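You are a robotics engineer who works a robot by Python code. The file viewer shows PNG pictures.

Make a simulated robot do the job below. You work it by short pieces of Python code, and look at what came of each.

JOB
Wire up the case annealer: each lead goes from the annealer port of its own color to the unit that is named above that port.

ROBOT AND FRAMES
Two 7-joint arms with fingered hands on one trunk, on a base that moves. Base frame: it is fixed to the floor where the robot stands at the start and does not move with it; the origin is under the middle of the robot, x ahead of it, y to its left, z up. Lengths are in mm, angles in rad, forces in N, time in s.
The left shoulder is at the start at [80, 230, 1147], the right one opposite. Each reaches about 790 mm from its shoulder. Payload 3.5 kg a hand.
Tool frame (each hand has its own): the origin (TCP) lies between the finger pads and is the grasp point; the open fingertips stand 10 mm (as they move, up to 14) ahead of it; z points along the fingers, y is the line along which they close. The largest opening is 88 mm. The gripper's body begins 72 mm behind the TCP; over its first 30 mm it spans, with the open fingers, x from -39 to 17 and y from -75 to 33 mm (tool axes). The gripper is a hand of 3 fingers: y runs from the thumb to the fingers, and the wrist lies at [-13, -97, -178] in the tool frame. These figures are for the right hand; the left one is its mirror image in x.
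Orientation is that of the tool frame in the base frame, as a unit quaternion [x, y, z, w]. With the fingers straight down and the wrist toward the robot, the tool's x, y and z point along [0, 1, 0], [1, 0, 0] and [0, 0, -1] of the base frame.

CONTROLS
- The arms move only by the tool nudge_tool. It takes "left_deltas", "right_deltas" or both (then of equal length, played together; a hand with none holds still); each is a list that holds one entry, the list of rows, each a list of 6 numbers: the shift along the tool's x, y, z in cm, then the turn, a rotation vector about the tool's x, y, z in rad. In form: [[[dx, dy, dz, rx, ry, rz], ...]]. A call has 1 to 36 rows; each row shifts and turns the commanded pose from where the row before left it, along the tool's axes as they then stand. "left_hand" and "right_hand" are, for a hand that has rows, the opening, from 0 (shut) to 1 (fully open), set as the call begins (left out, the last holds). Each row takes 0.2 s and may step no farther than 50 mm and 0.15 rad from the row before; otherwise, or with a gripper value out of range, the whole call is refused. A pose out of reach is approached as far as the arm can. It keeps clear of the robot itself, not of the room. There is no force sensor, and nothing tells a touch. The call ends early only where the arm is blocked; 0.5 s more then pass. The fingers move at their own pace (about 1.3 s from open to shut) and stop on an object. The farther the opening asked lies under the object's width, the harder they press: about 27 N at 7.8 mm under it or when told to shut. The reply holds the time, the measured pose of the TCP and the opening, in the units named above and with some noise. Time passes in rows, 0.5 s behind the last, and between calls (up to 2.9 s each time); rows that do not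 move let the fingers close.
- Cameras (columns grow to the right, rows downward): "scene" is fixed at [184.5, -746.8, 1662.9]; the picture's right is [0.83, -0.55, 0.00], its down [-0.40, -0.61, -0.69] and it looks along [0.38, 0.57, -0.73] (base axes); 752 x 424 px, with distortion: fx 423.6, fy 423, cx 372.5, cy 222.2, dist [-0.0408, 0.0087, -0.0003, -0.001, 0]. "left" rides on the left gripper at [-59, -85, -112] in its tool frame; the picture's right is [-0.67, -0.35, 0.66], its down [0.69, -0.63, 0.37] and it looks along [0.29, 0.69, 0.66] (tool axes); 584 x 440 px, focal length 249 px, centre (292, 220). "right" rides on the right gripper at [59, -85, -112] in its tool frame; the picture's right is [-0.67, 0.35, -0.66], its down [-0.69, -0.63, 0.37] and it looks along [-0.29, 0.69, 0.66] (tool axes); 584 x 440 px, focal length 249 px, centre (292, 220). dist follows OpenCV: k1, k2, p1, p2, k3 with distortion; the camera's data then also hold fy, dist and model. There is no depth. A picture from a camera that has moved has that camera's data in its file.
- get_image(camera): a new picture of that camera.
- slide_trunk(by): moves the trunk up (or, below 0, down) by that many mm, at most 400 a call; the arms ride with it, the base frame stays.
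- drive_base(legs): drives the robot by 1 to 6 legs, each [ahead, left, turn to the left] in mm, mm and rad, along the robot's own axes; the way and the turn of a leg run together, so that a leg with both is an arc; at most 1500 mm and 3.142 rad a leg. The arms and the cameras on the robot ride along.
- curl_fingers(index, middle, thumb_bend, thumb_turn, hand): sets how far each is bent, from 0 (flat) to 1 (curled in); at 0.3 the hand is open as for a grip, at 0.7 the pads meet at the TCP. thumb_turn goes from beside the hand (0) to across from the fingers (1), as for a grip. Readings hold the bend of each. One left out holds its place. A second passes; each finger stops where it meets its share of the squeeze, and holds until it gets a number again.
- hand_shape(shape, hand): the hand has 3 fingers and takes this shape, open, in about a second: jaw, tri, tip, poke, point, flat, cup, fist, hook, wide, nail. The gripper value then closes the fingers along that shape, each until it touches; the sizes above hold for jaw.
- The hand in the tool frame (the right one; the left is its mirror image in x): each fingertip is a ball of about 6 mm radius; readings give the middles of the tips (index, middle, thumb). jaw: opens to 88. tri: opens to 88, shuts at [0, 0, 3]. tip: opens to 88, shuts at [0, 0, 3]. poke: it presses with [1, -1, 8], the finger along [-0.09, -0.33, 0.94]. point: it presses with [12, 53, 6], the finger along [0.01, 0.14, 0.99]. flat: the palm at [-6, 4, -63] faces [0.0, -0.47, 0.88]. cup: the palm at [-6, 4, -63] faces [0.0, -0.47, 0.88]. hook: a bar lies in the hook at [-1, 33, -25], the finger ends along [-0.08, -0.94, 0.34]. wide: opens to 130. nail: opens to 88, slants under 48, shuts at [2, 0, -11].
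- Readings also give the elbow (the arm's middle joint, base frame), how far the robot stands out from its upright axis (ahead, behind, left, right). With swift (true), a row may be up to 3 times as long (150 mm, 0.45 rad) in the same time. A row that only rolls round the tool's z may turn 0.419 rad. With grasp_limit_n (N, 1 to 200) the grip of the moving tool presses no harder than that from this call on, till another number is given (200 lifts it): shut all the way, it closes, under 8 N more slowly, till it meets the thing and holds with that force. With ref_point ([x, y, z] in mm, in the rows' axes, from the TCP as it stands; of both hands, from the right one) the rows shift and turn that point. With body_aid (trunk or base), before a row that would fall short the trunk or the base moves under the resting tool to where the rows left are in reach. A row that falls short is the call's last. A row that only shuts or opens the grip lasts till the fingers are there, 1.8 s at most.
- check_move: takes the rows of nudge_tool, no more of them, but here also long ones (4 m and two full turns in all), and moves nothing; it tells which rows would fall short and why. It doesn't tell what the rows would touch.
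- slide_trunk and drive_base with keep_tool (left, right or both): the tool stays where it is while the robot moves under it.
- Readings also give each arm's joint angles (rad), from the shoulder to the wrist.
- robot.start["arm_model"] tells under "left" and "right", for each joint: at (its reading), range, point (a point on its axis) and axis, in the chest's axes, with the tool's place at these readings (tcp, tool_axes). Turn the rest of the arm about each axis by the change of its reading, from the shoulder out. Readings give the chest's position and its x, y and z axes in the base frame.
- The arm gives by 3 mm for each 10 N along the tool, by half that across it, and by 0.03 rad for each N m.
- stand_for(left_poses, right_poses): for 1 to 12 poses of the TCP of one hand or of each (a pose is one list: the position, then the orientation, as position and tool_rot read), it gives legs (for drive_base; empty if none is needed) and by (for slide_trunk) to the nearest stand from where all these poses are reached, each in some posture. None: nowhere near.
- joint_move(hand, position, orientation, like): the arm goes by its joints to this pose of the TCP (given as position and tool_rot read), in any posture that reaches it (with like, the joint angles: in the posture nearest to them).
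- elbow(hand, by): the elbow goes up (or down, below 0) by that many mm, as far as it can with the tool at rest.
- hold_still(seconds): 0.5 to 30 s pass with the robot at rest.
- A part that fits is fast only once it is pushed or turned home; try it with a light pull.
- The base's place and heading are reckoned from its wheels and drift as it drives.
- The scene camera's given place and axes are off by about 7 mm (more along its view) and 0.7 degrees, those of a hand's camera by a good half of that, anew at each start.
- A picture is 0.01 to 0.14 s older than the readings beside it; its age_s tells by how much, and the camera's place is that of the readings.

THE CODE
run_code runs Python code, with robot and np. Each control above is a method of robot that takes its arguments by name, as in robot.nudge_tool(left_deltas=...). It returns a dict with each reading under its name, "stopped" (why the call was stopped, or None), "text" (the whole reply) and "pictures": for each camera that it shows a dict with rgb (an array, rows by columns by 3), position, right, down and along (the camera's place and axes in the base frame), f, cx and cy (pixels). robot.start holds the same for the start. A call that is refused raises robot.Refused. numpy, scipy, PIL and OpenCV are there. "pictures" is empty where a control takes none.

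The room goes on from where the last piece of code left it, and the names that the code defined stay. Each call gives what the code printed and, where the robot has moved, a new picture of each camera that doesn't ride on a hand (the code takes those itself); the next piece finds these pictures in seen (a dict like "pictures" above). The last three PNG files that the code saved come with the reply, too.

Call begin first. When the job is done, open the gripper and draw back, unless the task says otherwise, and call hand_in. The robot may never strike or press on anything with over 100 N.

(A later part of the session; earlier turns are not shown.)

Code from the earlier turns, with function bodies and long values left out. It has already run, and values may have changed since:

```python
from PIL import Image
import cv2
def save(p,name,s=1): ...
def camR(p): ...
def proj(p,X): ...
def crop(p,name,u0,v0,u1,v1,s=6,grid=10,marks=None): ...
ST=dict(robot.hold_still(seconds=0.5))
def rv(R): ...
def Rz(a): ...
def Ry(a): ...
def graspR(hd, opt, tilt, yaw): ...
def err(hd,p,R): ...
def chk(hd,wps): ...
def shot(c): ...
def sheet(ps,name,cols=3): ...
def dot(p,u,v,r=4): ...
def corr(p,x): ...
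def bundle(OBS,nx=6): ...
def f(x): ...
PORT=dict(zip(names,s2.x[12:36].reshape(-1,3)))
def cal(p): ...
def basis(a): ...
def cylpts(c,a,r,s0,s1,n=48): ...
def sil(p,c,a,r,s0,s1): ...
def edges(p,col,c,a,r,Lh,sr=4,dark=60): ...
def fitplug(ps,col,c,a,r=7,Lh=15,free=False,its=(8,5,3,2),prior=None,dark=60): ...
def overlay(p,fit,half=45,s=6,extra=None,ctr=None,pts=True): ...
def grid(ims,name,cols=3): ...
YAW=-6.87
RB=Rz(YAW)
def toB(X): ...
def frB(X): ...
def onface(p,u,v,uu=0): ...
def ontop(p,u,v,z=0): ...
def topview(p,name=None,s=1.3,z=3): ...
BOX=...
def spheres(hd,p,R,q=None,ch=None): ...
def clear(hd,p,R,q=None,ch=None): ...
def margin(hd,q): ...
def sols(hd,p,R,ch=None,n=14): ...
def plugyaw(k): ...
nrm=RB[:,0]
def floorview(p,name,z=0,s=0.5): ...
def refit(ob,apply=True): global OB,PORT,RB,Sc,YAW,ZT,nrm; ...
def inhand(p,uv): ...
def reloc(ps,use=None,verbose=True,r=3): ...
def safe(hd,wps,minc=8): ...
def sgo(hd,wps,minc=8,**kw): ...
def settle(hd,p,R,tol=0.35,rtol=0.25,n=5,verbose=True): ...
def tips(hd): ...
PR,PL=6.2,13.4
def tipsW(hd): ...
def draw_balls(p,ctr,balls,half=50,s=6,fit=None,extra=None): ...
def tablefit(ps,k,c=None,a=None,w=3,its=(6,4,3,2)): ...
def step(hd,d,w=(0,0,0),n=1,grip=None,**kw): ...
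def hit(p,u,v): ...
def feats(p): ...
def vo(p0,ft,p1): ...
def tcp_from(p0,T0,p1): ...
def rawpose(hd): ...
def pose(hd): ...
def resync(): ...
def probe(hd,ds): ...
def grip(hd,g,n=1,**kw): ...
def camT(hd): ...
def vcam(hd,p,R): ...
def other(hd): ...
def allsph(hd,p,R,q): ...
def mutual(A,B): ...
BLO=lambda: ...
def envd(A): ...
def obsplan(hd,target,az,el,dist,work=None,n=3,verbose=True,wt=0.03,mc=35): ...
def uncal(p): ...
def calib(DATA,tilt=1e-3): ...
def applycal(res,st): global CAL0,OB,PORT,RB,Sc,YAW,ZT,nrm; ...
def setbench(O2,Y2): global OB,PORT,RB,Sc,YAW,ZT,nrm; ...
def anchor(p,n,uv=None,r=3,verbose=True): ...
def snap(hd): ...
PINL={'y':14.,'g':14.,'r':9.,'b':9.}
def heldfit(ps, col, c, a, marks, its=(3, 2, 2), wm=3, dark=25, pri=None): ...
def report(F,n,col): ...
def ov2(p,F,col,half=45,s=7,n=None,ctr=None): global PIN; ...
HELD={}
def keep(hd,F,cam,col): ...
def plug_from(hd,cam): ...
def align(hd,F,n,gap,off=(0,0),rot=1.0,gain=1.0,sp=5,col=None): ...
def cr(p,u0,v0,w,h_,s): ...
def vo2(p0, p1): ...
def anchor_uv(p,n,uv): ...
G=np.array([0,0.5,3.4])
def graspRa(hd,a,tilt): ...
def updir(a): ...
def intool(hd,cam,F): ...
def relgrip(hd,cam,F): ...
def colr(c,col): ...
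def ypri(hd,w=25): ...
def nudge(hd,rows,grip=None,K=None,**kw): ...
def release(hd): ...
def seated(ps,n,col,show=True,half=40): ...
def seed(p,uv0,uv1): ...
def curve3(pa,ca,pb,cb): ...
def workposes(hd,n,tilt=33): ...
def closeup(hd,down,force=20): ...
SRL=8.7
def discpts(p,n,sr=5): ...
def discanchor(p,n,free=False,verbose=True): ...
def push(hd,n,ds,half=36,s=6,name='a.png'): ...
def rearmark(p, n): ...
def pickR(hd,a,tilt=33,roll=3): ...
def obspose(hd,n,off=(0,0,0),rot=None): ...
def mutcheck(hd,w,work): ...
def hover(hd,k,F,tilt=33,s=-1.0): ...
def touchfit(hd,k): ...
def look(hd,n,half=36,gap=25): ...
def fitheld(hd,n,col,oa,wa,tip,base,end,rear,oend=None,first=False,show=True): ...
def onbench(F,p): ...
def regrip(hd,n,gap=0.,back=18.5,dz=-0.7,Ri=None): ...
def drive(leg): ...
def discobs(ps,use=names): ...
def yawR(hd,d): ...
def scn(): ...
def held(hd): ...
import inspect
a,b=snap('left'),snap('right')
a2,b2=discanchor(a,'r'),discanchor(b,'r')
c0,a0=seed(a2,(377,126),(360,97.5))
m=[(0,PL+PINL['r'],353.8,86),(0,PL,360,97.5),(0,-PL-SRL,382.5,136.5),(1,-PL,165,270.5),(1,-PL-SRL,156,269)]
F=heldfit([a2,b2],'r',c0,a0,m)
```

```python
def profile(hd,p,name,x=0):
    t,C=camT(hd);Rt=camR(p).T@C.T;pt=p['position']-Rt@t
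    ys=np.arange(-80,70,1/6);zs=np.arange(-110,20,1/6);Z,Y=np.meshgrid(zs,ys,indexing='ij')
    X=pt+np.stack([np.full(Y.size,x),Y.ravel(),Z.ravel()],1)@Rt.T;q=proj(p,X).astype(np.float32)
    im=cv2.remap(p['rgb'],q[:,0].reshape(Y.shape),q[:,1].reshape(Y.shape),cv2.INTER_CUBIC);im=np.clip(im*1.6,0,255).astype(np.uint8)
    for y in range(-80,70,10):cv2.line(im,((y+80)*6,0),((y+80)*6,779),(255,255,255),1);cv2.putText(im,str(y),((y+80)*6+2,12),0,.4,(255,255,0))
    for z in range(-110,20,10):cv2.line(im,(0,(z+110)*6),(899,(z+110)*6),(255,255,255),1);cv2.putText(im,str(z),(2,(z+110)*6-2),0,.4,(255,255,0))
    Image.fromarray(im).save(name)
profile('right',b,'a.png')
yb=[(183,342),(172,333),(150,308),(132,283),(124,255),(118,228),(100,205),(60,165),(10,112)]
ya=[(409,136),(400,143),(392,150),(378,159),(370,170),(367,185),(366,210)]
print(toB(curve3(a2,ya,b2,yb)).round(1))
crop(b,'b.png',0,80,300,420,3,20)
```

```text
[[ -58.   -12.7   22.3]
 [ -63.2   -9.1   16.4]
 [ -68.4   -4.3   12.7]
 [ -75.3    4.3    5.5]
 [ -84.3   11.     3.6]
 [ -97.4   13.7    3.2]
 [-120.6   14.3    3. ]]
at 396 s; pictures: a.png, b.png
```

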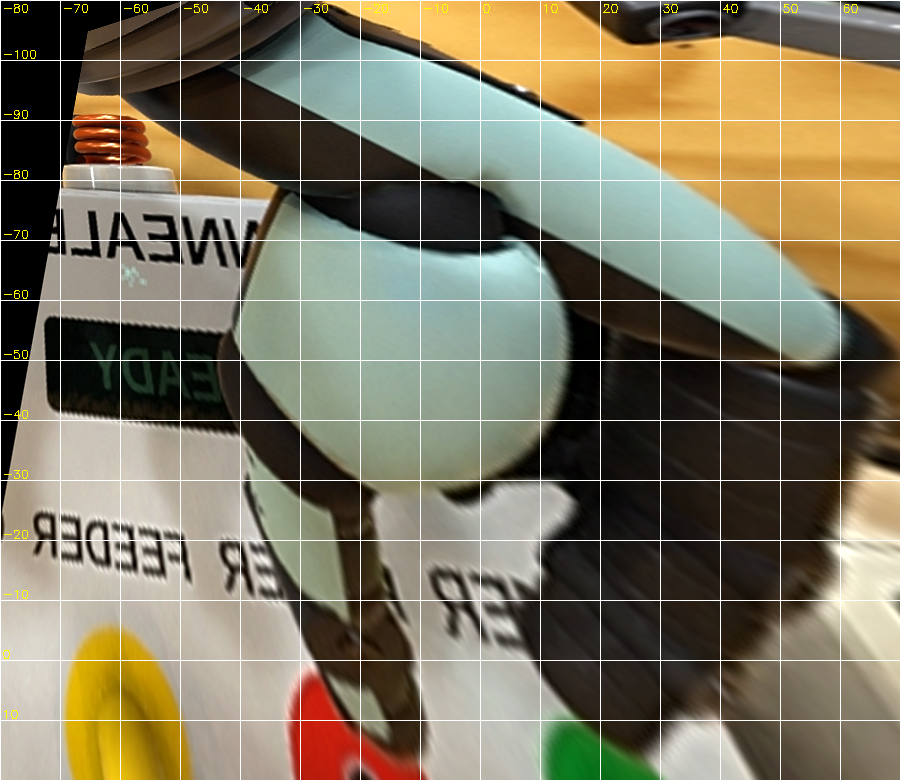

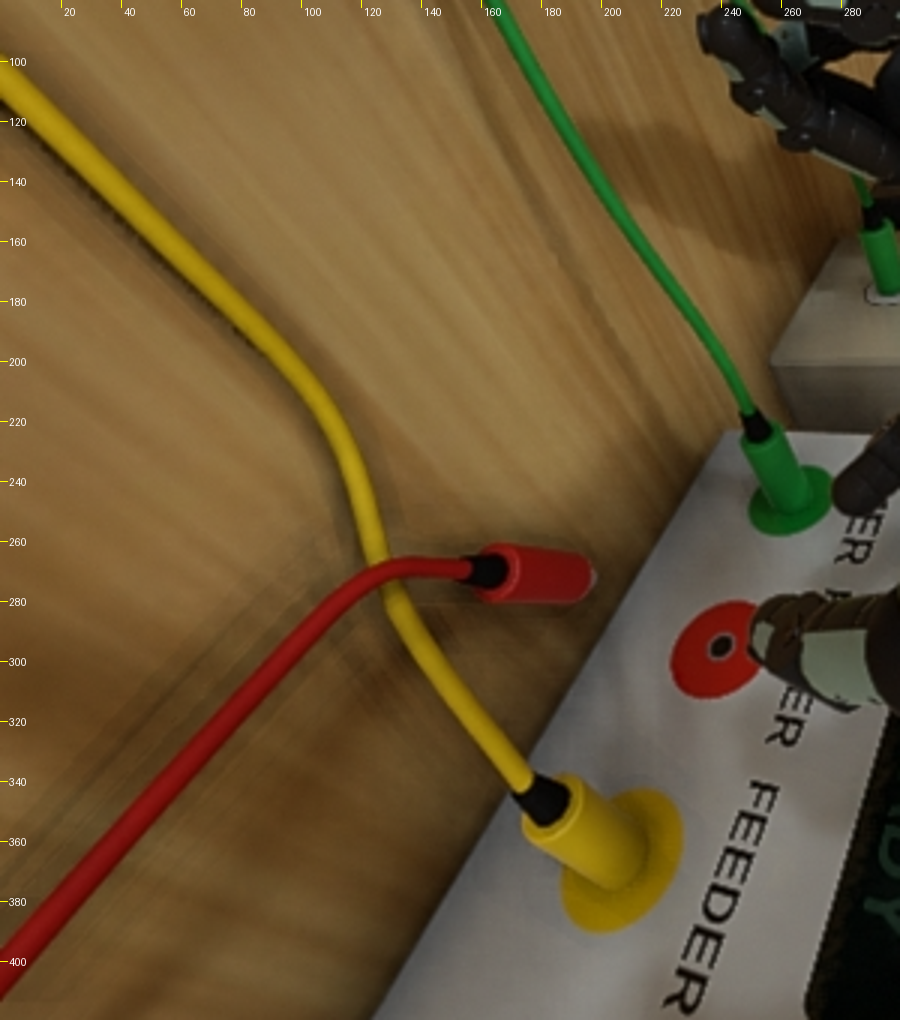

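```python
FS=[((0,-18,3),6),((0,-24,-10),8),((0,-26,-19),9),((0,-28,-28),10),((0,-28,-39),13),((0,-28,-50),15),((0,-22,-68),17),
    ((5,18,3),6),((6,24,-10),8),((8,29,-22),9),((8,30,-33),10),((8,26,-48),11),((-10,22,-35),11),((-3,20,-62),21)]
def lin(P,n=8):
    P=np.array(P,float);return np.vstack([P[i]+(P[i+1]-P[i])*t for i in range(len(P)-1) for t in np.linspace(0,1,n)])
OBST={'yplug':(lin([(0,-25,40),(-24,-25,40)]),6.2),'yrel':(lin([(-27,-25,40),(-35,-25,40)]),4),'ycab':(lin([(-36,-25,40),(-47,-21,33),(-58,-12.7,22),(-68,-4,12),(-75,4,5)]),2),'gplug':(lin([(0,75,40),(-35,75,40)]),6.2),'gcab':(lin([(-36,75,40),(-60,75,32),(-90,78,10)]),2)}
def fclear(hd,p,R):
    m=np.array([1 if hd=='right' else -1,1,1]);o={}
    for k,(P,r) in OBST.items():o[k]=round(min(np.linalg.norm(P-toB(p+R@(np.array(c)*m)),axis=1).min()-r-rr for c,rr in FS),1)
    return o
Fr=F
for hd in('right','left'):
  for yaw in(10,20,31):
    for tilt in(24,33):
      for roll in(3,10):
        Rg=pickR(hd,Rz(yaw)@nrm,tilt,roll if hd=='left' else 6-roll);tp=Fr['c']-4*Fr['a']-Rg@G
        print(hd,yaw,tilt,roll,fclear(hd,tp,Rg),clear(hd,tp,Rg),(Rg[:,2]@RB).round(2))
```

```text
right 10 24 3 {'yplug': np.float64(9.5), 'yrel': np.float64(2.0), 'ycab': np.float64(-6.0), 'gplug': np.float64(28.3), 'gcab': np.float64(24.8)} (np.float64(25.7), 'w2', 'A') [ 0.39  0.12 -0.91]
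right 10 24 10 {'yplug': np.float64(11.2), 'yrel': np.float64(4.2), 'ycab': np.float64(-1.6), 'gplug': np.float64(23.8), 'gcab': np.float64(21.8)} (np.float64(27.5), 'idx', 'table') [ 0.41  0.01 -0.91]
right 10 33 3 {'yplug': np.float64(13.7), 'yrel': np.float64(5.9), 'ycab': np.float64(-6.8), 'gplug': np.float64(31.2), 'gcab': np.float64(25.5)} (np.float64(27.1), 'idx', 'table') [ 0.53  0.14 -0.84]
right 10 33 10 {'yplug': np.float64(14.3), 'yrel': np.float64(7.2), 'ycab': np.float64(-3.9), 'gplug': np.float64(27.2), 'gcab': np.float64(23.1)} (np.float64(23.7), 'idx', 'table') [ 0.55  0.04 -0.84]
right 20 24 3 {'yplug': np.float64(4.1), 'yrel': np.float64(-2.7), 'ycab': np.float64(-6.6), 'gplug': np.float64(31.1), 'gcab': np.float64(29.5)} (np.float64(9.3), 'wrist', 'A') [ 0.37  0.18 -0.91]
right 20 24 10 {'yplug': np.float64(6.3), 'yrel': np.float64(0.1), 'ycab': np.float64(-2.2), 'gplug': np.float64(27.3), 'gcab': np.float64(27.2)} (np.float64(16.3), 'w2', 'A') [ 0.4   0.08 -0.91]
right 20 33 3 {'yplug': np.float64(7.9), 'yrel': np.float64(0.3), 'ycab': np.float64(-9.2), 'gplug': np.float64(35.0), 'gcab': np.float64(30.5)} (np.float64(27.1), 'idx', 'table') [ 0.5   0.23 -0.84]
right 20 33 10 {'yplug': np.float64(9.3), 'yrel': np.float64(1.9), 'ycab': np.float64(-4.7), 'gplug': np.float64(31.7), 'gcab': np.float64(28.8)} (np.float64(23.7), 'idx', 'table') [ 0.53  0.13 -0.84]
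right 31 24 3 {'yplug': np.float64(-1.3), 'yrel': np.float64(-7.2), 'ycab': np.float64(-5.7), 'gplug': np.float64(34.7), 'gcab': np.float64(35.1)} (np.float64(-11.5), 'wrist', 'A') [ 0.32  0.25 -0.91]
right 31 24 10 {'yplug': np.float64(1.6), 'yrel': np.float64(-2.5), 'ycab': np.float64(-1.7), 'gplug': np.float64(31.7), 'gcab': np.float64(31.5)} (np.float64(1.9), 'w2', 'A') [ 0.38  0.15 -0.91]
right 31 33 3 {'yplug': np.float64(1.7), 'yrel': np.float64(-6.3), 'ycab': np.float64(-7.3), 'gplug': np.float64(39.4), 'gcab': np.float64(36.7)} (np.float64(6.9), 'wrist', 'A') [ 0.44  0.32 -0.84]
right 31 33 10 {'yplug': np.float64(3.6), 'yrel': np.float64(-2.8), 'ycab': np.float64(-5.3), 'gplug': np.float64(36.9), 'gcab': np.float64(34.6)} (np.float64(17.9), 'wrist', 'A') [ 0.5   0.23 -0.84]
left 10 24 3 {'yplug': np.float64(12.5), 'yrel': np.float64(8.9), 'ycab': np.float64(-6.9), 'gplug': np.float64(23.9), 'gcab': np.float64(20.6)} (np.float64(30.9), 'idx', 'table') [ 0.41  0.02 -0.91]
left 10 24 10 {'yplug': np.float64(17.3), 'yrel': np.float64(10.6), 'ycab': np.float64(-2.7), 'gplug': np.float64(21.2), 'gcab': np.float64(15.6)} (np.float64(33.5), 'mid', 'A') [ 0.43 -0.09 -0.9 ]
left 10 33 3 {'yplug': np.float64(15.7), 'yrel': np.float64(10.3), 'ycab': np.float64(-7.9), 'gplug': np.float64(27.4), 'gcab': np.float64(21.4)} (np.float64(27.1), 'idx', 'table') [ 0.54  0.05 -0.84]
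left 10 33 10 {'yplug': np.float64(19.8), 'yrel': np.float64(13.2), 'ycab': np.float64(-4.6), 'gplug': np.float64(26.3), 'gcab': np.float64(17.3)} (np.float64(30.1), 'idx', 'table') [ 0.56 -0.05 -0.83]
left 20 24 3 {'yplug': np.float64(10.2), 'yrel': np.float64(4.1), 'ycab': np.float64(-7.6), 'gplug': np.float64(29.4), 'gcab': np.float64(24.3)} (np.float64(29.1), 'mid', 'A') [ 0.4   0.09 -0.91]
left 20 24 10 {'yplug': np.float64(12.6), 'yrel': np.float64(5.7), 'ycab': np.float64(-4.4), 'gplug': np.float64(28.0), 'gcab': np.float64(20.7)} (np.float64(30.8), 'mid', 'A') [ 0.44 -0.01 -0.9 ]
left 20 33 3 {'yplug': np.float64(12.0), 'yrel': np.float64(7.3), 'ycab': np.float64(-9.7), 'gplug': np.float64(33.0), 'gcab': np.float64(26.2)} (np.float64(27.1), 'idx', 'table') [ 0.53  0.15 -0.84]
left 20 33 10 {'yplug': np.float64(15.1), 'yrel': np.float64(8.0), 'ycab': np.float64(-7.4), 'gplug': np.float64(32.6), 'gcab': np.float64(23.5)} (np.float64(30.1), 'idx', 'table') [ 0.56  0.05 -0.83]
left 31 24 3 {'yplug': np.float64(5.6), 'yrel': np.float64(-2.5), 'ycab': np.float64(-5.5), 'gplug': np.float64(35.3), 'gcab': np.float64(29.4)} (np.float64(25.2), 'mid', 'A') [ 0.37  0.17 -0.91]
left 31 24 10 {'yplug': np.float64(7.2), 'yrel': np.float64(1.3), 'ycab': np.float64(-3.9), 'gplug': np.float64(35.0), 'gcab': np.float64(26.8)} (np.float64(27.8), 'mid', 'A') [ 0.43  0.07 -0.9 ]
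left 31 33 3 {'yplug': np.float64(8.6), 'yrel': np.float64(0.4), 'ycab': np.float64(-7.2), 'gplug': np.float64(38.5), 'gcab': np.float64(31.9)} (np.float64(27.1), 'idx', 'table') [ 0.49  0.24 -0.84]
left 31 33 10 {'yplug': np.float64(9.3), 'yrel': np.float64(2.8), 'ycab': np.float64(-6.5), 'gplug': np.float64(38.8), 'gcab': np.float64(29.7)} (np.float64(30.1), 'idx', 'table') [ 0.54  0.16 -0.83]
at 396 s; pictures: none, as the robot has not moved
```

```python
Rg=pickR('right',Rz(20)@nrm,30,-1);tp=Fr['c']-3*Fr['a']-Rg@G+[0,0,-1.2]
print(tips('right'),toB(tp+tips('right')@Rg.T),fclear('right',tp,Rg),clear('right',tp,Rg))
Lp,LR=pose('left');print(mutcheck('left',(Lp,LR),[(tp,Rg),(tp+[0,0,30],Rg)]))
sgo('right',[(tp+[0,0,45],Rg),(tp+[0,0,14],Rg)],step=10,rstep=.07)
a,b=snap('left'),snap('right')
a2,b2=discanchor(a,'r'),discanchor(b,'r')
grid([draw_balls(x,Fr['c'],tipsW('right')[[0,2]],55,6,Fr) for x in(a2,b2)],'a.png',2)
grid([a['rgb'],b['rgb']],'b.png',2)
```

```text
[[ -0.2  17.4   2.7]
 [ -7.8  -2.7 -40.3]
 [ -0.7 -19.4   2.4]] [[-45.74  31.68   8.59]
 [-53.13   8.37  49.97]
 [-32.89  -2.79   9.74]] {'yplug': np.float64(7.0), 'yrel': np.float64(0.1), 'ycab': np.float64(-6.0), 'gplug': np.float64(30.7), 'gcab': np.float64(28.5)} (np.float64(25.2), 'idx', 'table')
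[np.float64(54.0), np.float64(58.0)]
right at [ 634.36 -193.3   885.98] err [-0.21 -0.75 -0.17] [-0.1  -0.08  0.12] q [1.826, 1.515, -1.468, 1.869, 2.491, -0.876, -1.257]
   clear (np.float64(26.3), 'w2', 'A') elbow [-295. -296.  225.]
disc left r 73 res 0.12 shift [-1.55 -1.68  0.8 ] hole px [388.23  43.09] r 13.78
disc right r 48 res 0.06 shift [-1.14  0.92 -0.2 ] hole px [311.69 316.36] r 13.78
at 399 s; pictures: scene, a.png, b.png
```

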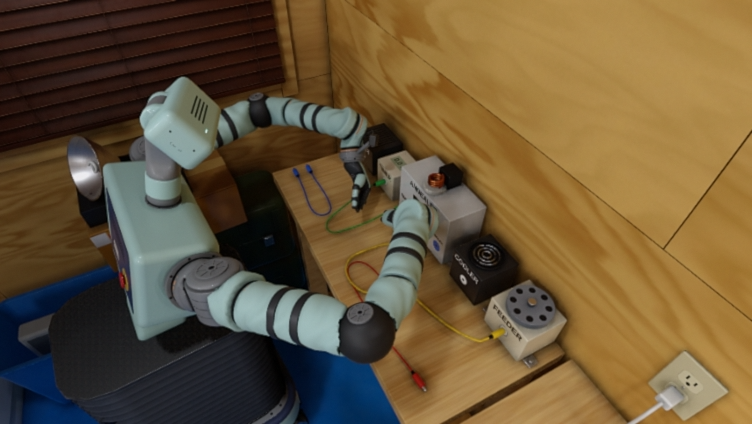

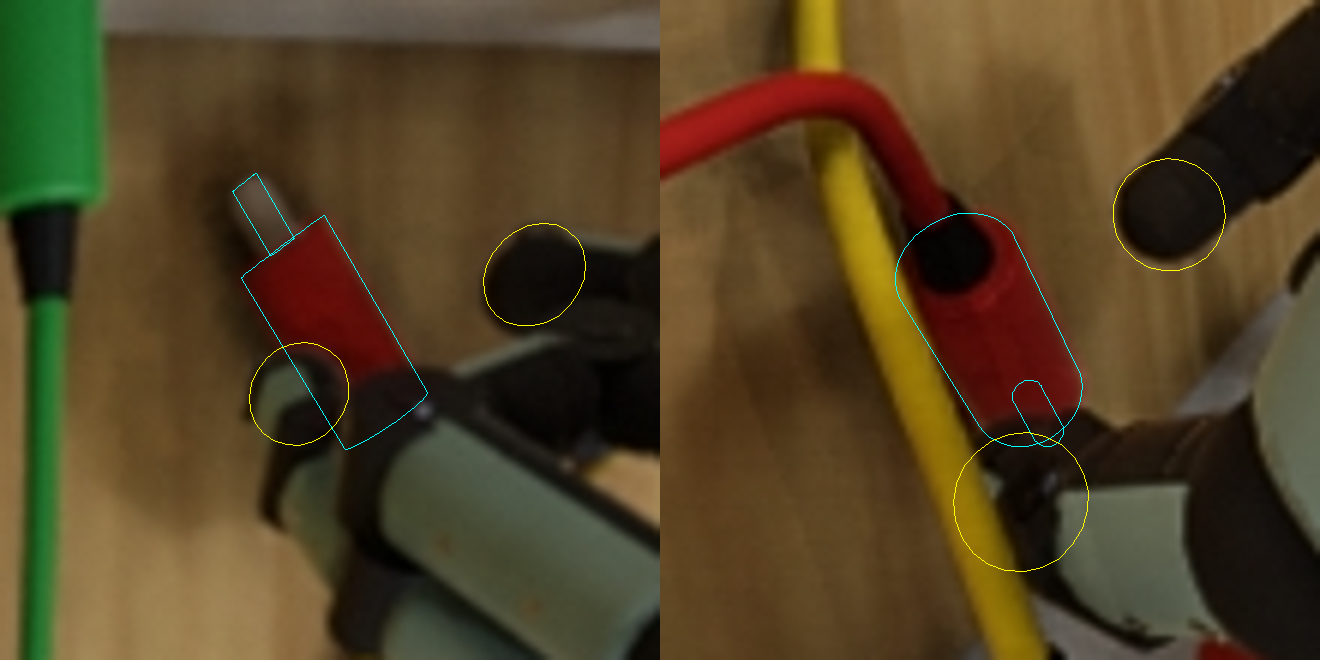

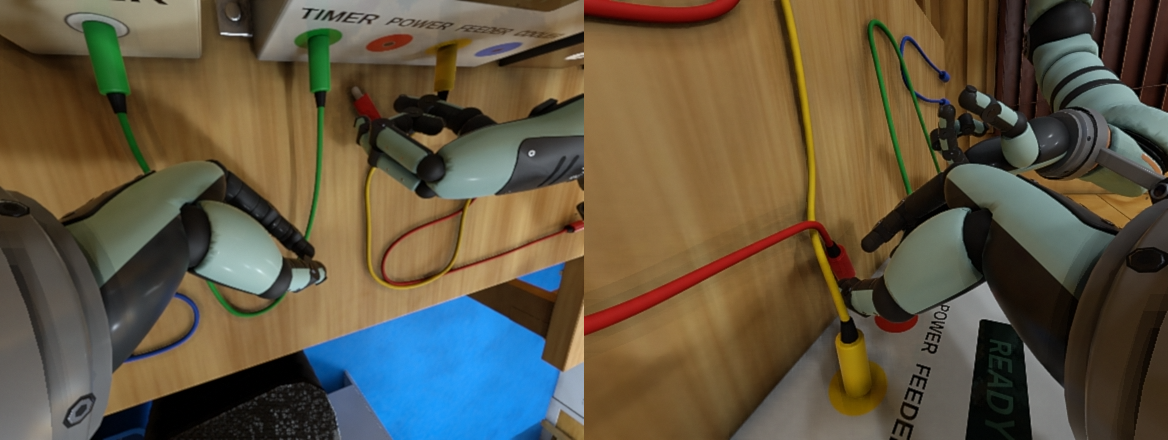

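```python
step('right',[0,0,-15.5],n=4,K=0)
a,b=snap('left'),snap('right')
print('lag',(pose('right')[0]-rawpose('right')[0])@RB,toB(tipsW('right')))
a2,b2=discanchor(a,'r'),discanchor(b,'r')
grid([draw_balls(x,Fr['c'],tipsW('right')[[0,2]],55,6,Fr) for x in(a2,b2)],'a.png',2)
F2=fitplug([a2,b2],'r',Fr['c'],Fr['a'],PR,PL,its=(3,2,2),dark=25);print(toB(F2['c']),F2['a']@RB,F2['n'],F2['res']);relgrip('right',b2,F2);relgrip('right',b2,Fr)
grid([a['rgb'],b['rgb']],'b.png',2)
```

```text
lag [-0.43 -0.05  0.78] [[-45.59  32.47   7.3 ]
 [-52.96   9.1   48.66]
 [-32.81  -2.03   8.38]]
disc left r 51 res 0.09 shift [-1.47 -1.62  0.78] hole px [388.31  42.98] r 13.78
disc right r 54 res 0.08 shift [-1.09  1.05  0.22] hole px [333.79 322.55] r 13.78
[-38.74  15.55   7.82] [ 0.83  0.55 -0.07] [59, 61] 0.34003645018913176
plug in tool [-1.42 -1.92  3.59] [-0.81  0.24  0.54] | pinch rel plug: along -1.1 side 1.2 above 0.3 each [0.1 0.6]
plug in tool [-3.73 -0.73  3.65] [-0.76  0.19  0.62] | pinch rel plug: along -3.2 side 0.4 above -1.2 each [-1.5 -0.9]
at 400 s; pictures: scene, a.png, b.png
```

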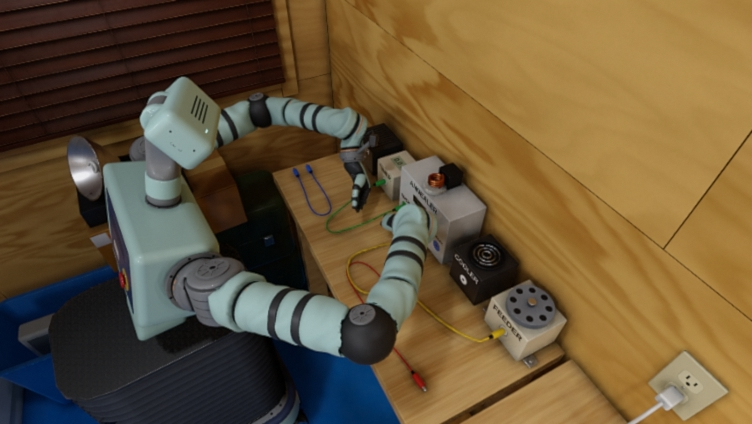

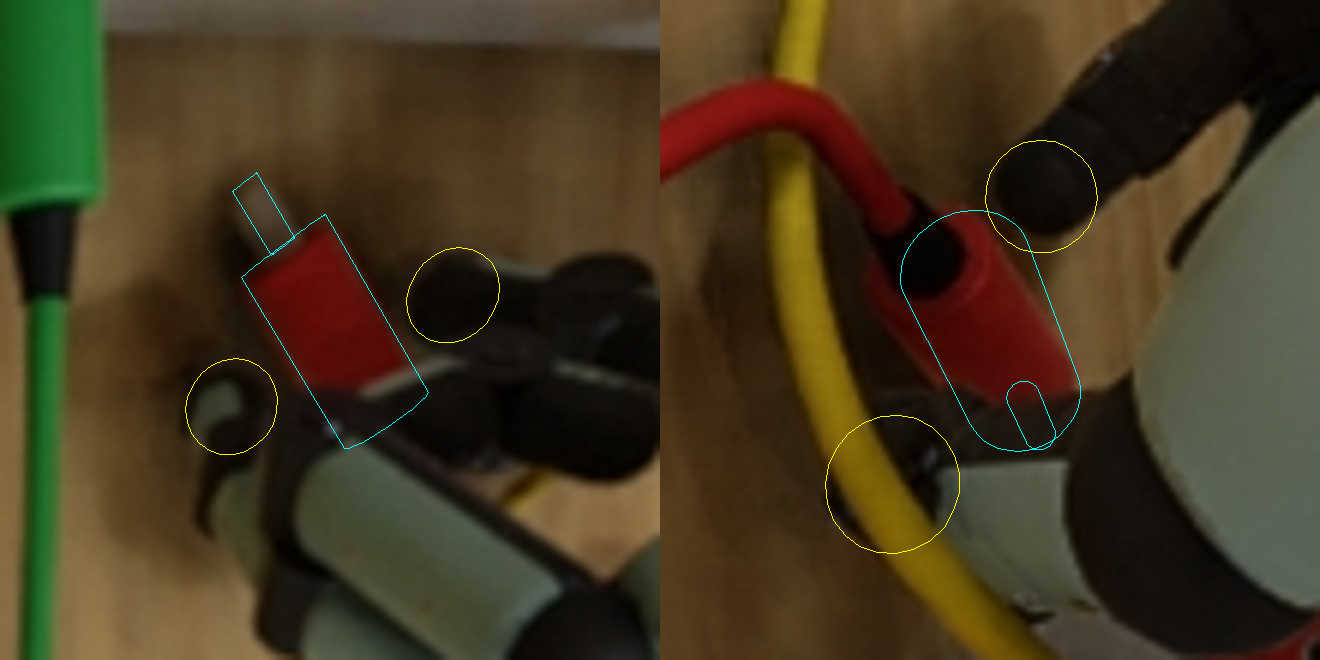

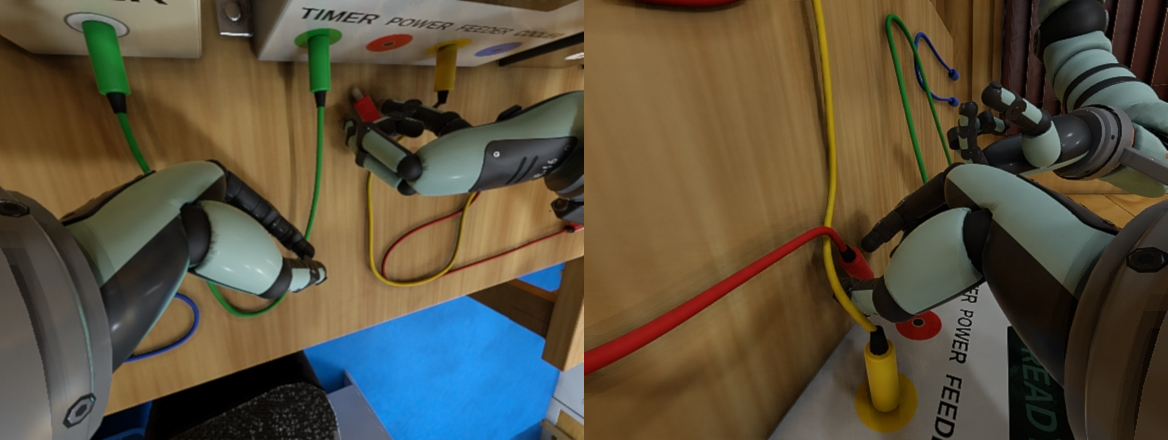

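```python
step('right',-1.5*F2['a']+[0,0,-0.3],n=1,K=0)
c=closeup('right',1.4,force=7)
a=snap('left');a2=discanchor(a,'r');c2=discanchor(c,'r')
crop(a2,'b.png',320,50,440,170,8,5)
crop(c2,'c.png',235,220,325,330,9,5)
```

```text
lag z -0.31127457733975916
width 8.6 tips [[0.5, 10.1, 4.3], [-7.0, -2.7, -40.4], [0.1, -11.4, 2.9]]
8.5 [ 0.5 10.1  4.3 -1.2 -9.9  2.3]
8.4 [  0.9  10.6   4.3   0.3 -12.3   1.2]
disc left r 64 res 0.11 shift [-1.56 -1.66  0.78] hole px [388.07  43.07] r 13.78
disc right r 64 res 0.14 shift [-0.45  0.55  0.33] hole px [316.67 319.2 ] r 13.78
at 405 s; pictures: scene, a.png, b.png, c.png
```

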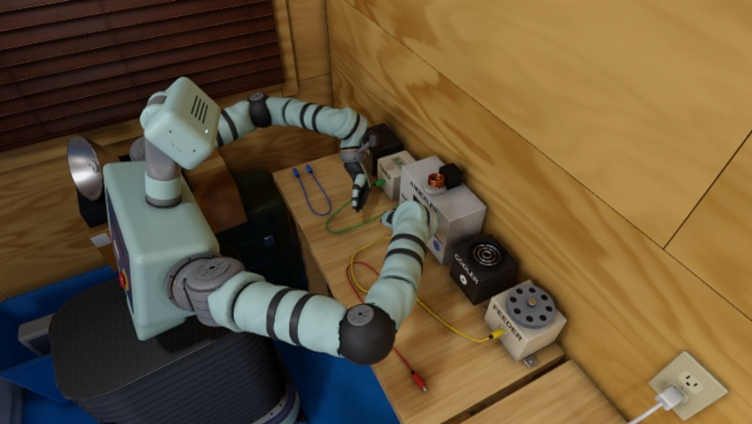

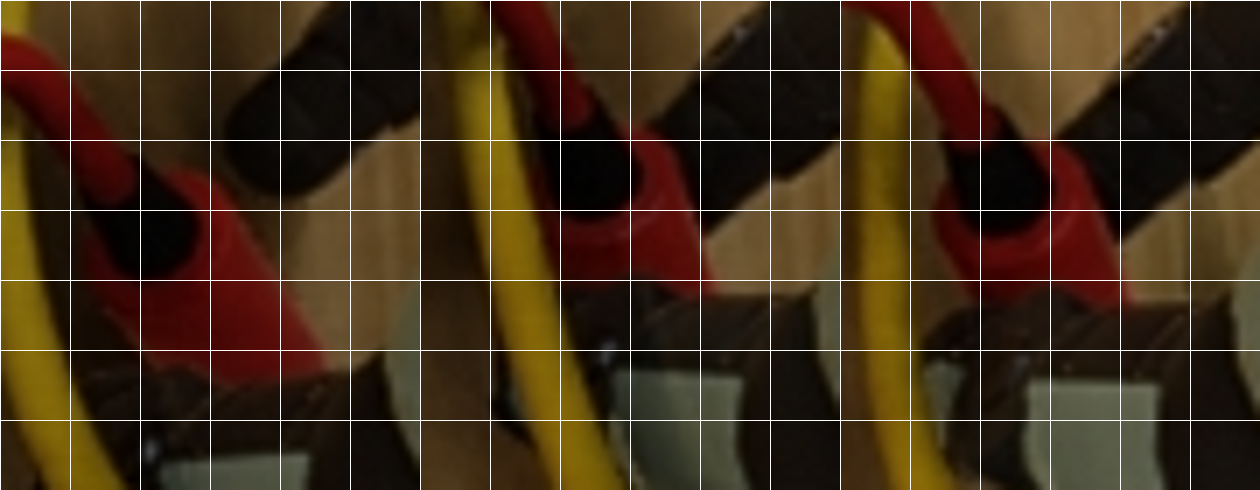

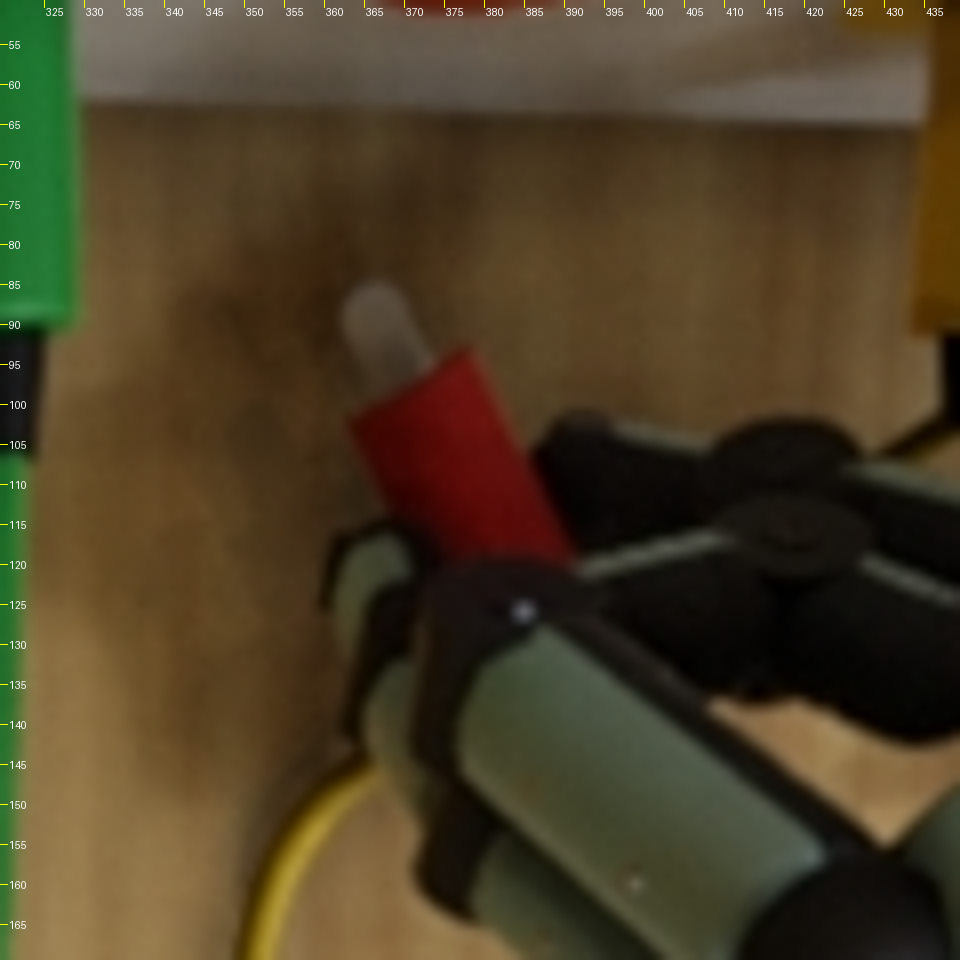

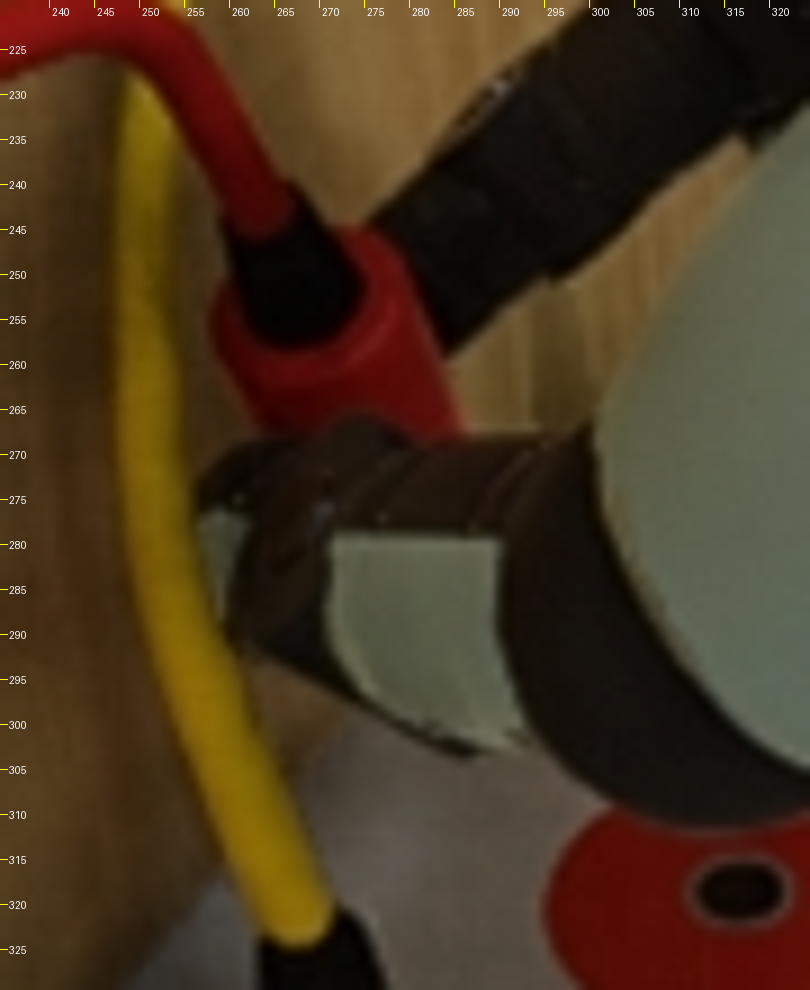

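```python
m=[(0,PL+PINL['r'],364.7,85),(0,PL,371,97.5),(1,-PL,269,253.5),(1,-PL-SRL,263.5,243)]
F=heldfit([a2,c2],'r',F2['c']+[0,0,14],F2['a'],m);report(F,'r','r');keep('right',F,c2,'r');relgrip('right',c2,F)
def carryto(hd,F,n,gap,col,lift=0):
    tip=F['c']+(PL+PINL[col])*F['a'];a=F['a']
    yaw=np.degrees(np.arctan2(a[1],a[0]));pit=np.degrees(np.arcsin(a[2]))
    dR=Rz(YAW)@Ry(pit)@Rz(-yaw);p,R=pose(hd);goal=PORT[n]-gap*nrm+[0,0,lift];print('check',dR@a-nrm)
    return goal+dR@(p-tip),dR@R
w=carryto('right',F,'r',11,'r');print(toB(w[0]),fclear('right',*w),clear('right',*w),w[1].T@RB[:,0],np.degrees(rv(w[1]@pickR('right',nrm).T))@RB)
print(mutcheck('left',pose('left'),[w,(w[0]+25*nrm,w[1])]))
p,R=pose('right')
sgo('right',[(p+RB@[-3,3,10],R),w],step=8,rstep=.06)
oa,wa=look('right','r',gap=11)
```

```text
marks only [-39.87  16.69  20.18] [ 0.88  0.47 -0.04] | fit [-40.13  15.86  19.59] [ 0.89  0.45 -0.11] [46, 34] 0.19 mark res [ 0.4  1.  -0.4  0.5 -0.1 -0.7  1.4  0.1]
tip rel hole [-19.8    1.06 -23.04] yaw 26.6 pitch -6.6
plug in tool [-1.66 -0.82  3.4 ] [-0.8   0.12  0.59]
plug in tool [-1.66 -0.82  3.4 ] [-0.8   0.12  0.59] | pinch rel plug: along -2.2 side 0.2 above -0.8 each [-2.3  0.6]
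check [-0. -0. -0.]
[-36.65  25.05  42.33] {'yplug': np.float64(21.8), 'yrel': np.float64(18.7), 'ycab': np.float64(18.6), 'gplug': np.float64(13.2), 'gcab': np.float64(16.2)} (np.float64(35.7), 'mid', 'A') [-0.8   0.12  0.59] [-3.3  -3.29 -6.9 ]
[np.float64(43.0), np.float64(61.0)]
right at [ 640.55 -183.94  903.  ] err [-0.68 -0.51  0.  ] [0.01 0.02 0.11] q [2.03, 1.545, -1.644, 2.133, 1.524, -0.651, -0.141]
   clear (np.float64(35.1), 'mid', 'A') elbow [-306. -294.  251.]
8.6 [  0.6   9.    2.9   0.3 -12.3   1.2]
disc left r 61 res 0.09 shift [-1.57 -1.67  0.78] hole px [388.29  42.99] r 13.78
disc right r 31 res 0.04 shift [-0.19  0.11 -0.36] hole px [284.93 293.  ] r 13.78
tip rel hole [-9.91  0.04  0.26] yaw 0.1 pitch -0.2
predicted in observer: tip [387.99  60.37] base [387.56  76.62] end [386.06 132.98] | own: end [264.88 243.06] rear [268.86 252.82]
at 408 s; pictures: scene, a.png, b.png
```

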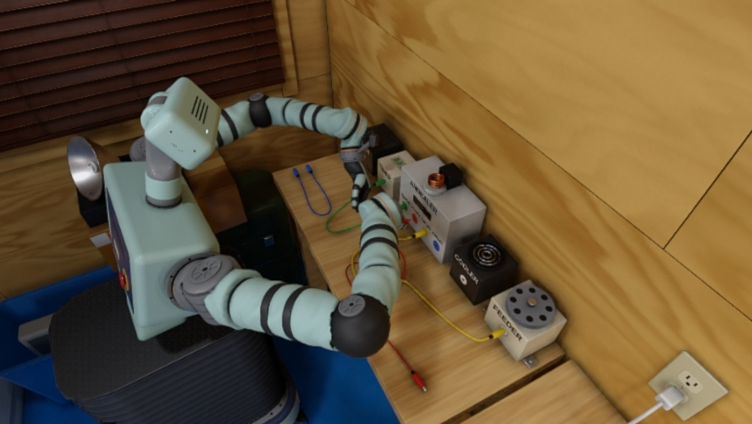

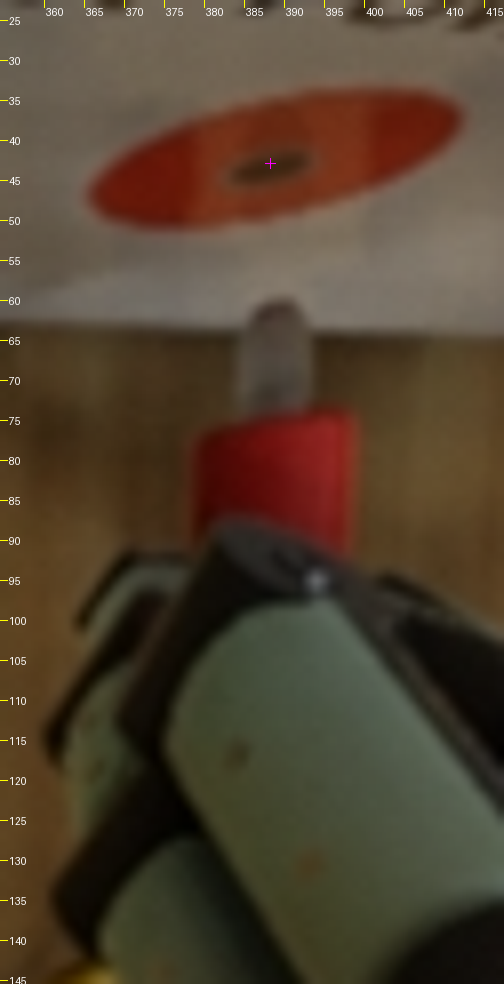

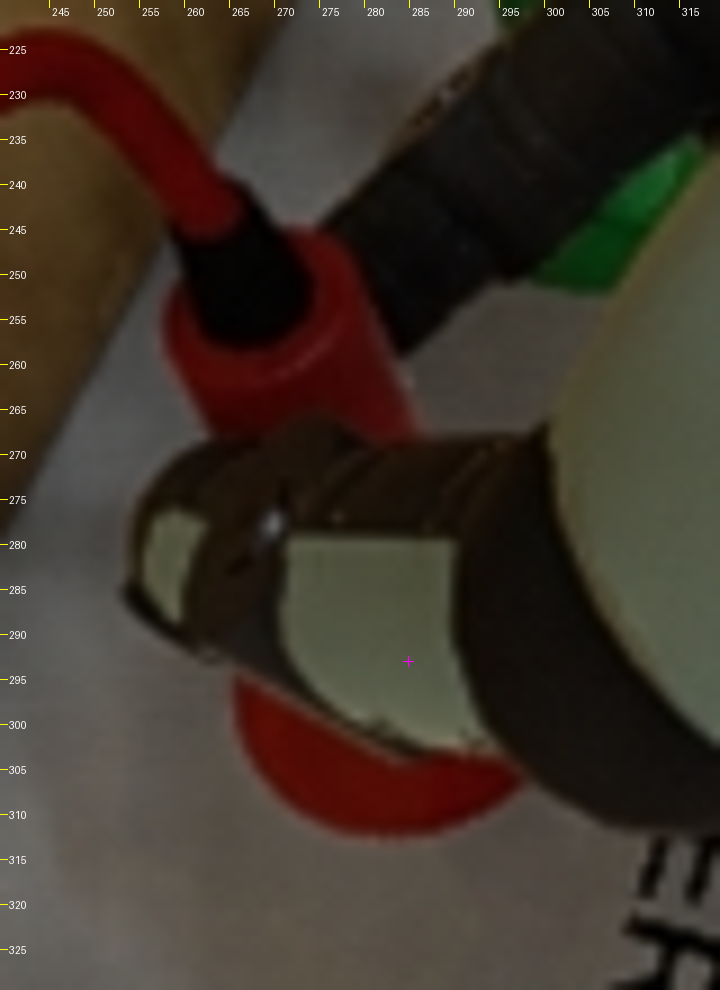

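```python
Fn=fitheld('right','r','r',oa,wa,(389.2,60),(388.5,75.3),(263,243),(268.2,253.3))
align('right',Fn,'r',2.5,rot=.7)
oa,wa=look('right','r',gap=3)
```

```text
marks only [-32.48  24.8   40.2 ] [ 1.   -0.01  0.04] | fit [-32.95  24.47  40.59] [ 1.   -0.    0.03] [47, 33] 0.09 mark res [0.6 0.1 0.5 1.3 0.8 0.4 0.  0. ]
tip rel hole [-10.05  -0.56   1.24] yaw -0.1 pitch 1.6
plug in tool [-1.75 -1.35  3.14] [-0.82  0.12  0.57]
plug in tool [-1.75 -1.35  3.14] [-0.82  0.12  0.57] | pinch rel plug: along -2.4 side -0.0 above -0.4 each [-1.1  0.4]
move [ 7.58  0.53 -0.73] turn [0.   1.14 0.05]
8.6 [  0.6   9.    2.9   0.3 -12.3   1.2]
disc left r 23 res 0.1 shift [-1.43 -1.89  1.02] hole px [387.72  43.36] r 13.78
disc right r 25 res 0.06 shift [-0.57  0.64 -0.6 ] hole px [284.41 288.27] r 13.78
tip rel hole [-3.02 -0.55  0.13] yaw -0.1 pitch 0.5
predicted in observer: tip [388.41  48.71] base [387.81  65.35] end [385.72 122.87] | own: end [263.75 243.42] rear [268.21 253.3 ]
at 409 s; pictures: scene, c.png, a.png, b.png
```

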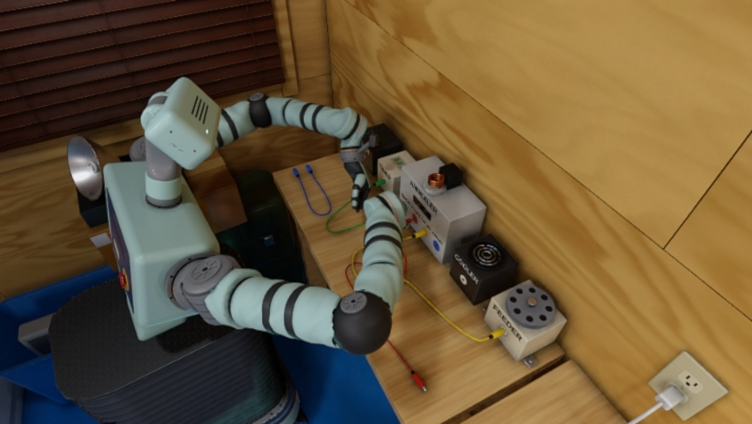

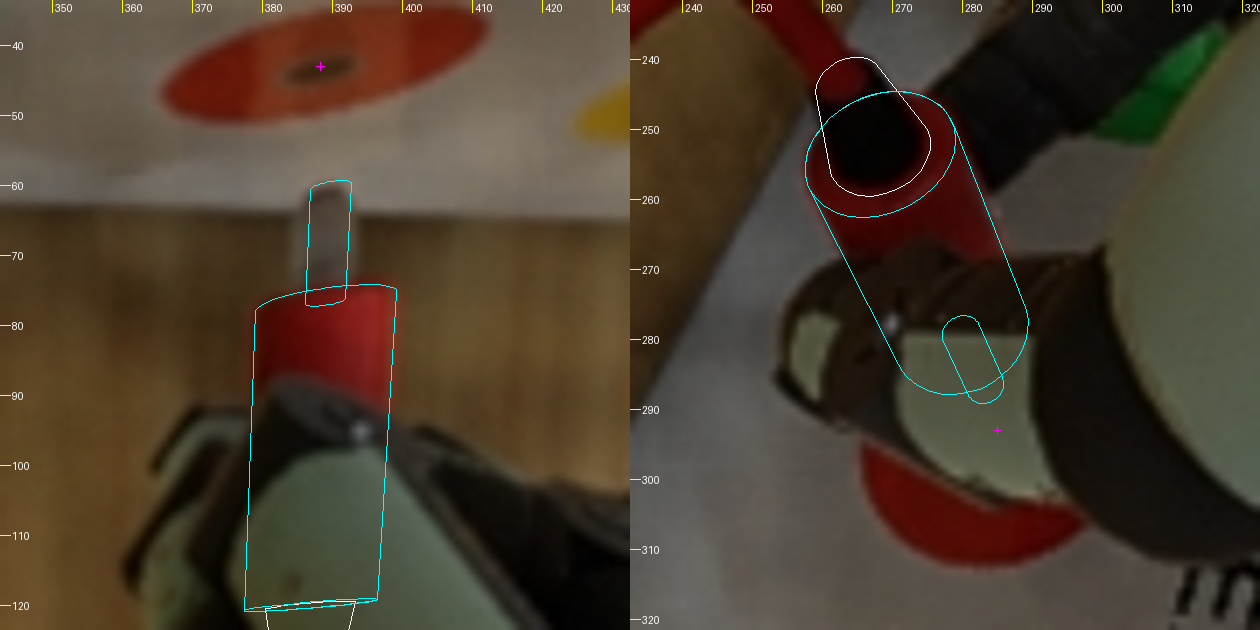

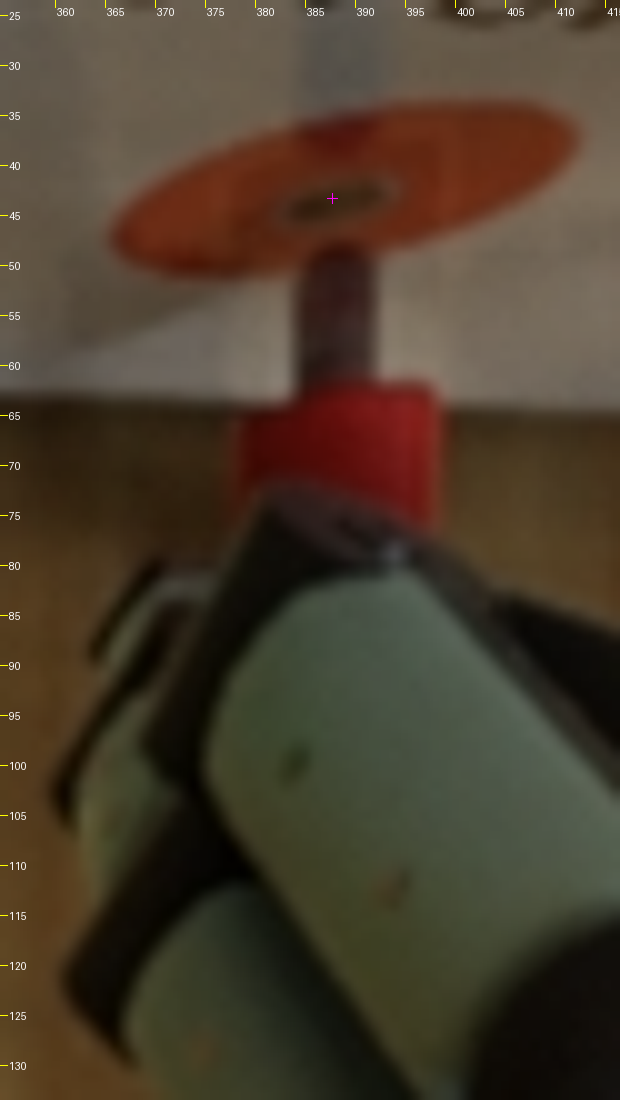

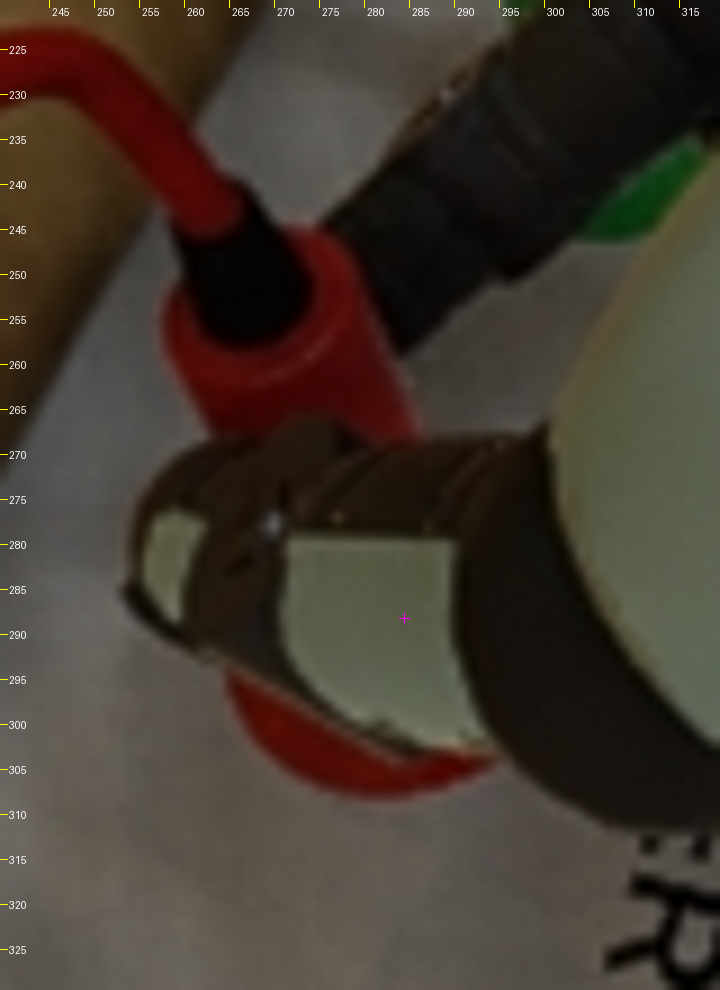

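```python
a,b=push('right','r',[[2.5,0.2,0],2,2,1.5],half=30,s=5)
```

```text
cmd 2.5 read [ 3.13 -1.85 -0.5 ] lag [-0.89  2.04  0.83] w 8.6
cmd 4.5 read [ 4.04 -0.14  0.3 ] lag [0.21 0.33 0.03] w 8.7
cmd 6.5 read [ 5.5   0.33 -0.1 ] lag [ 0.75 -0.14  0.43] w 8.2
cmd 8.0 read [ 5.27 -0.3   1.5 ] lag [ 2.48  0.49 -1.17] w 6.3
at 412 s; pictures: scene, a.png
```

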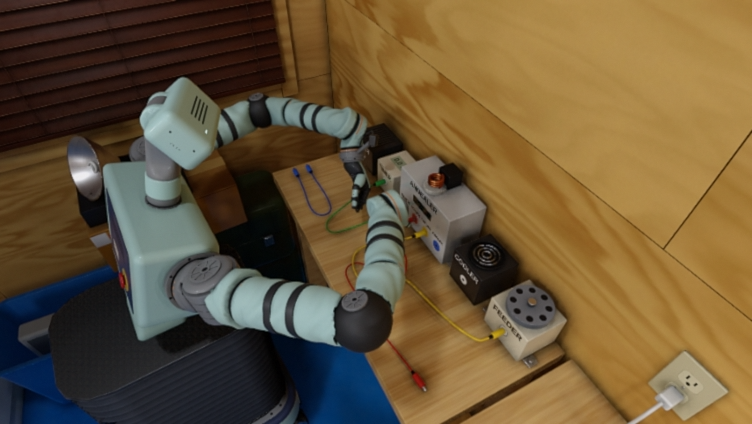

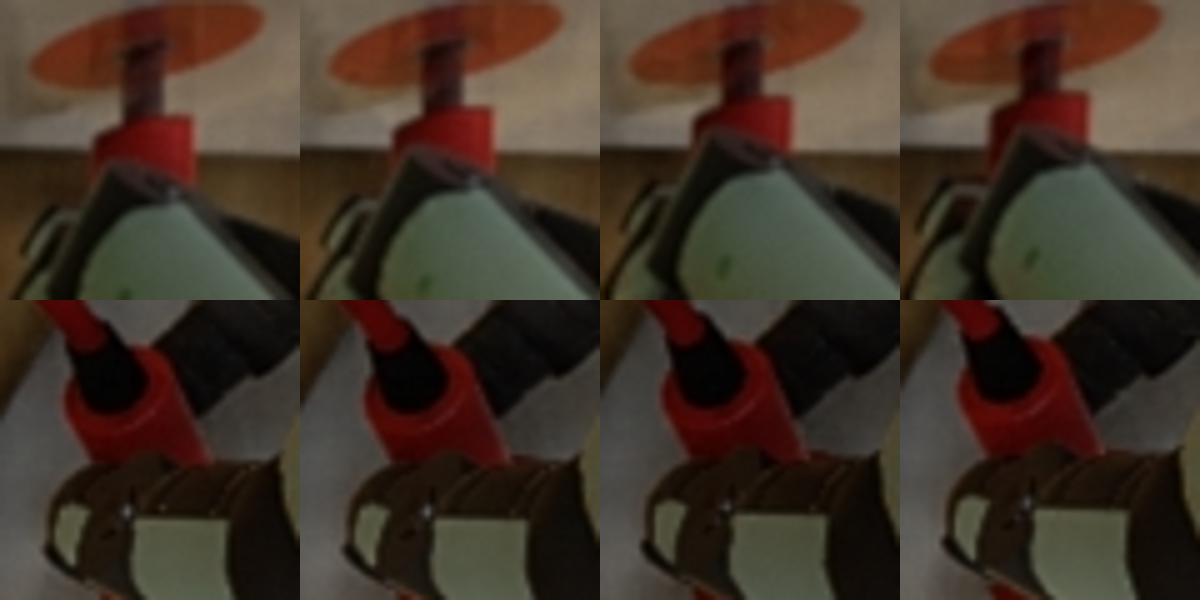

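```python
oa,wa=look('right','r',gap=0)
print(ST['right_bend'],(pose('right')[0]-rawpose('right')[0])@RB)
```

```text
6.3 [  1.    8.3   4.2   1.3 -12.7   2.9]
disc left r 13 res 0.07 shift [-1.51 -1.72  0.84] hole px [387.76  42.41] r 13.78
disc: too few 7
tip rel hole [ 3.96 -0.74 -0.07] yaw -0.0 pitch 0.5
predicted in observer: tip [388.85  35.36] base [388.25  52.4 ] end [386.2  111.27] | own: end [263.75 243.42] rear [268.21 253.3 ]
[0.66, 1.0, 0.66, 1.0] [ 2.48  0.49 -1.17]
at 412 s; pictures: a.png, b.png
```

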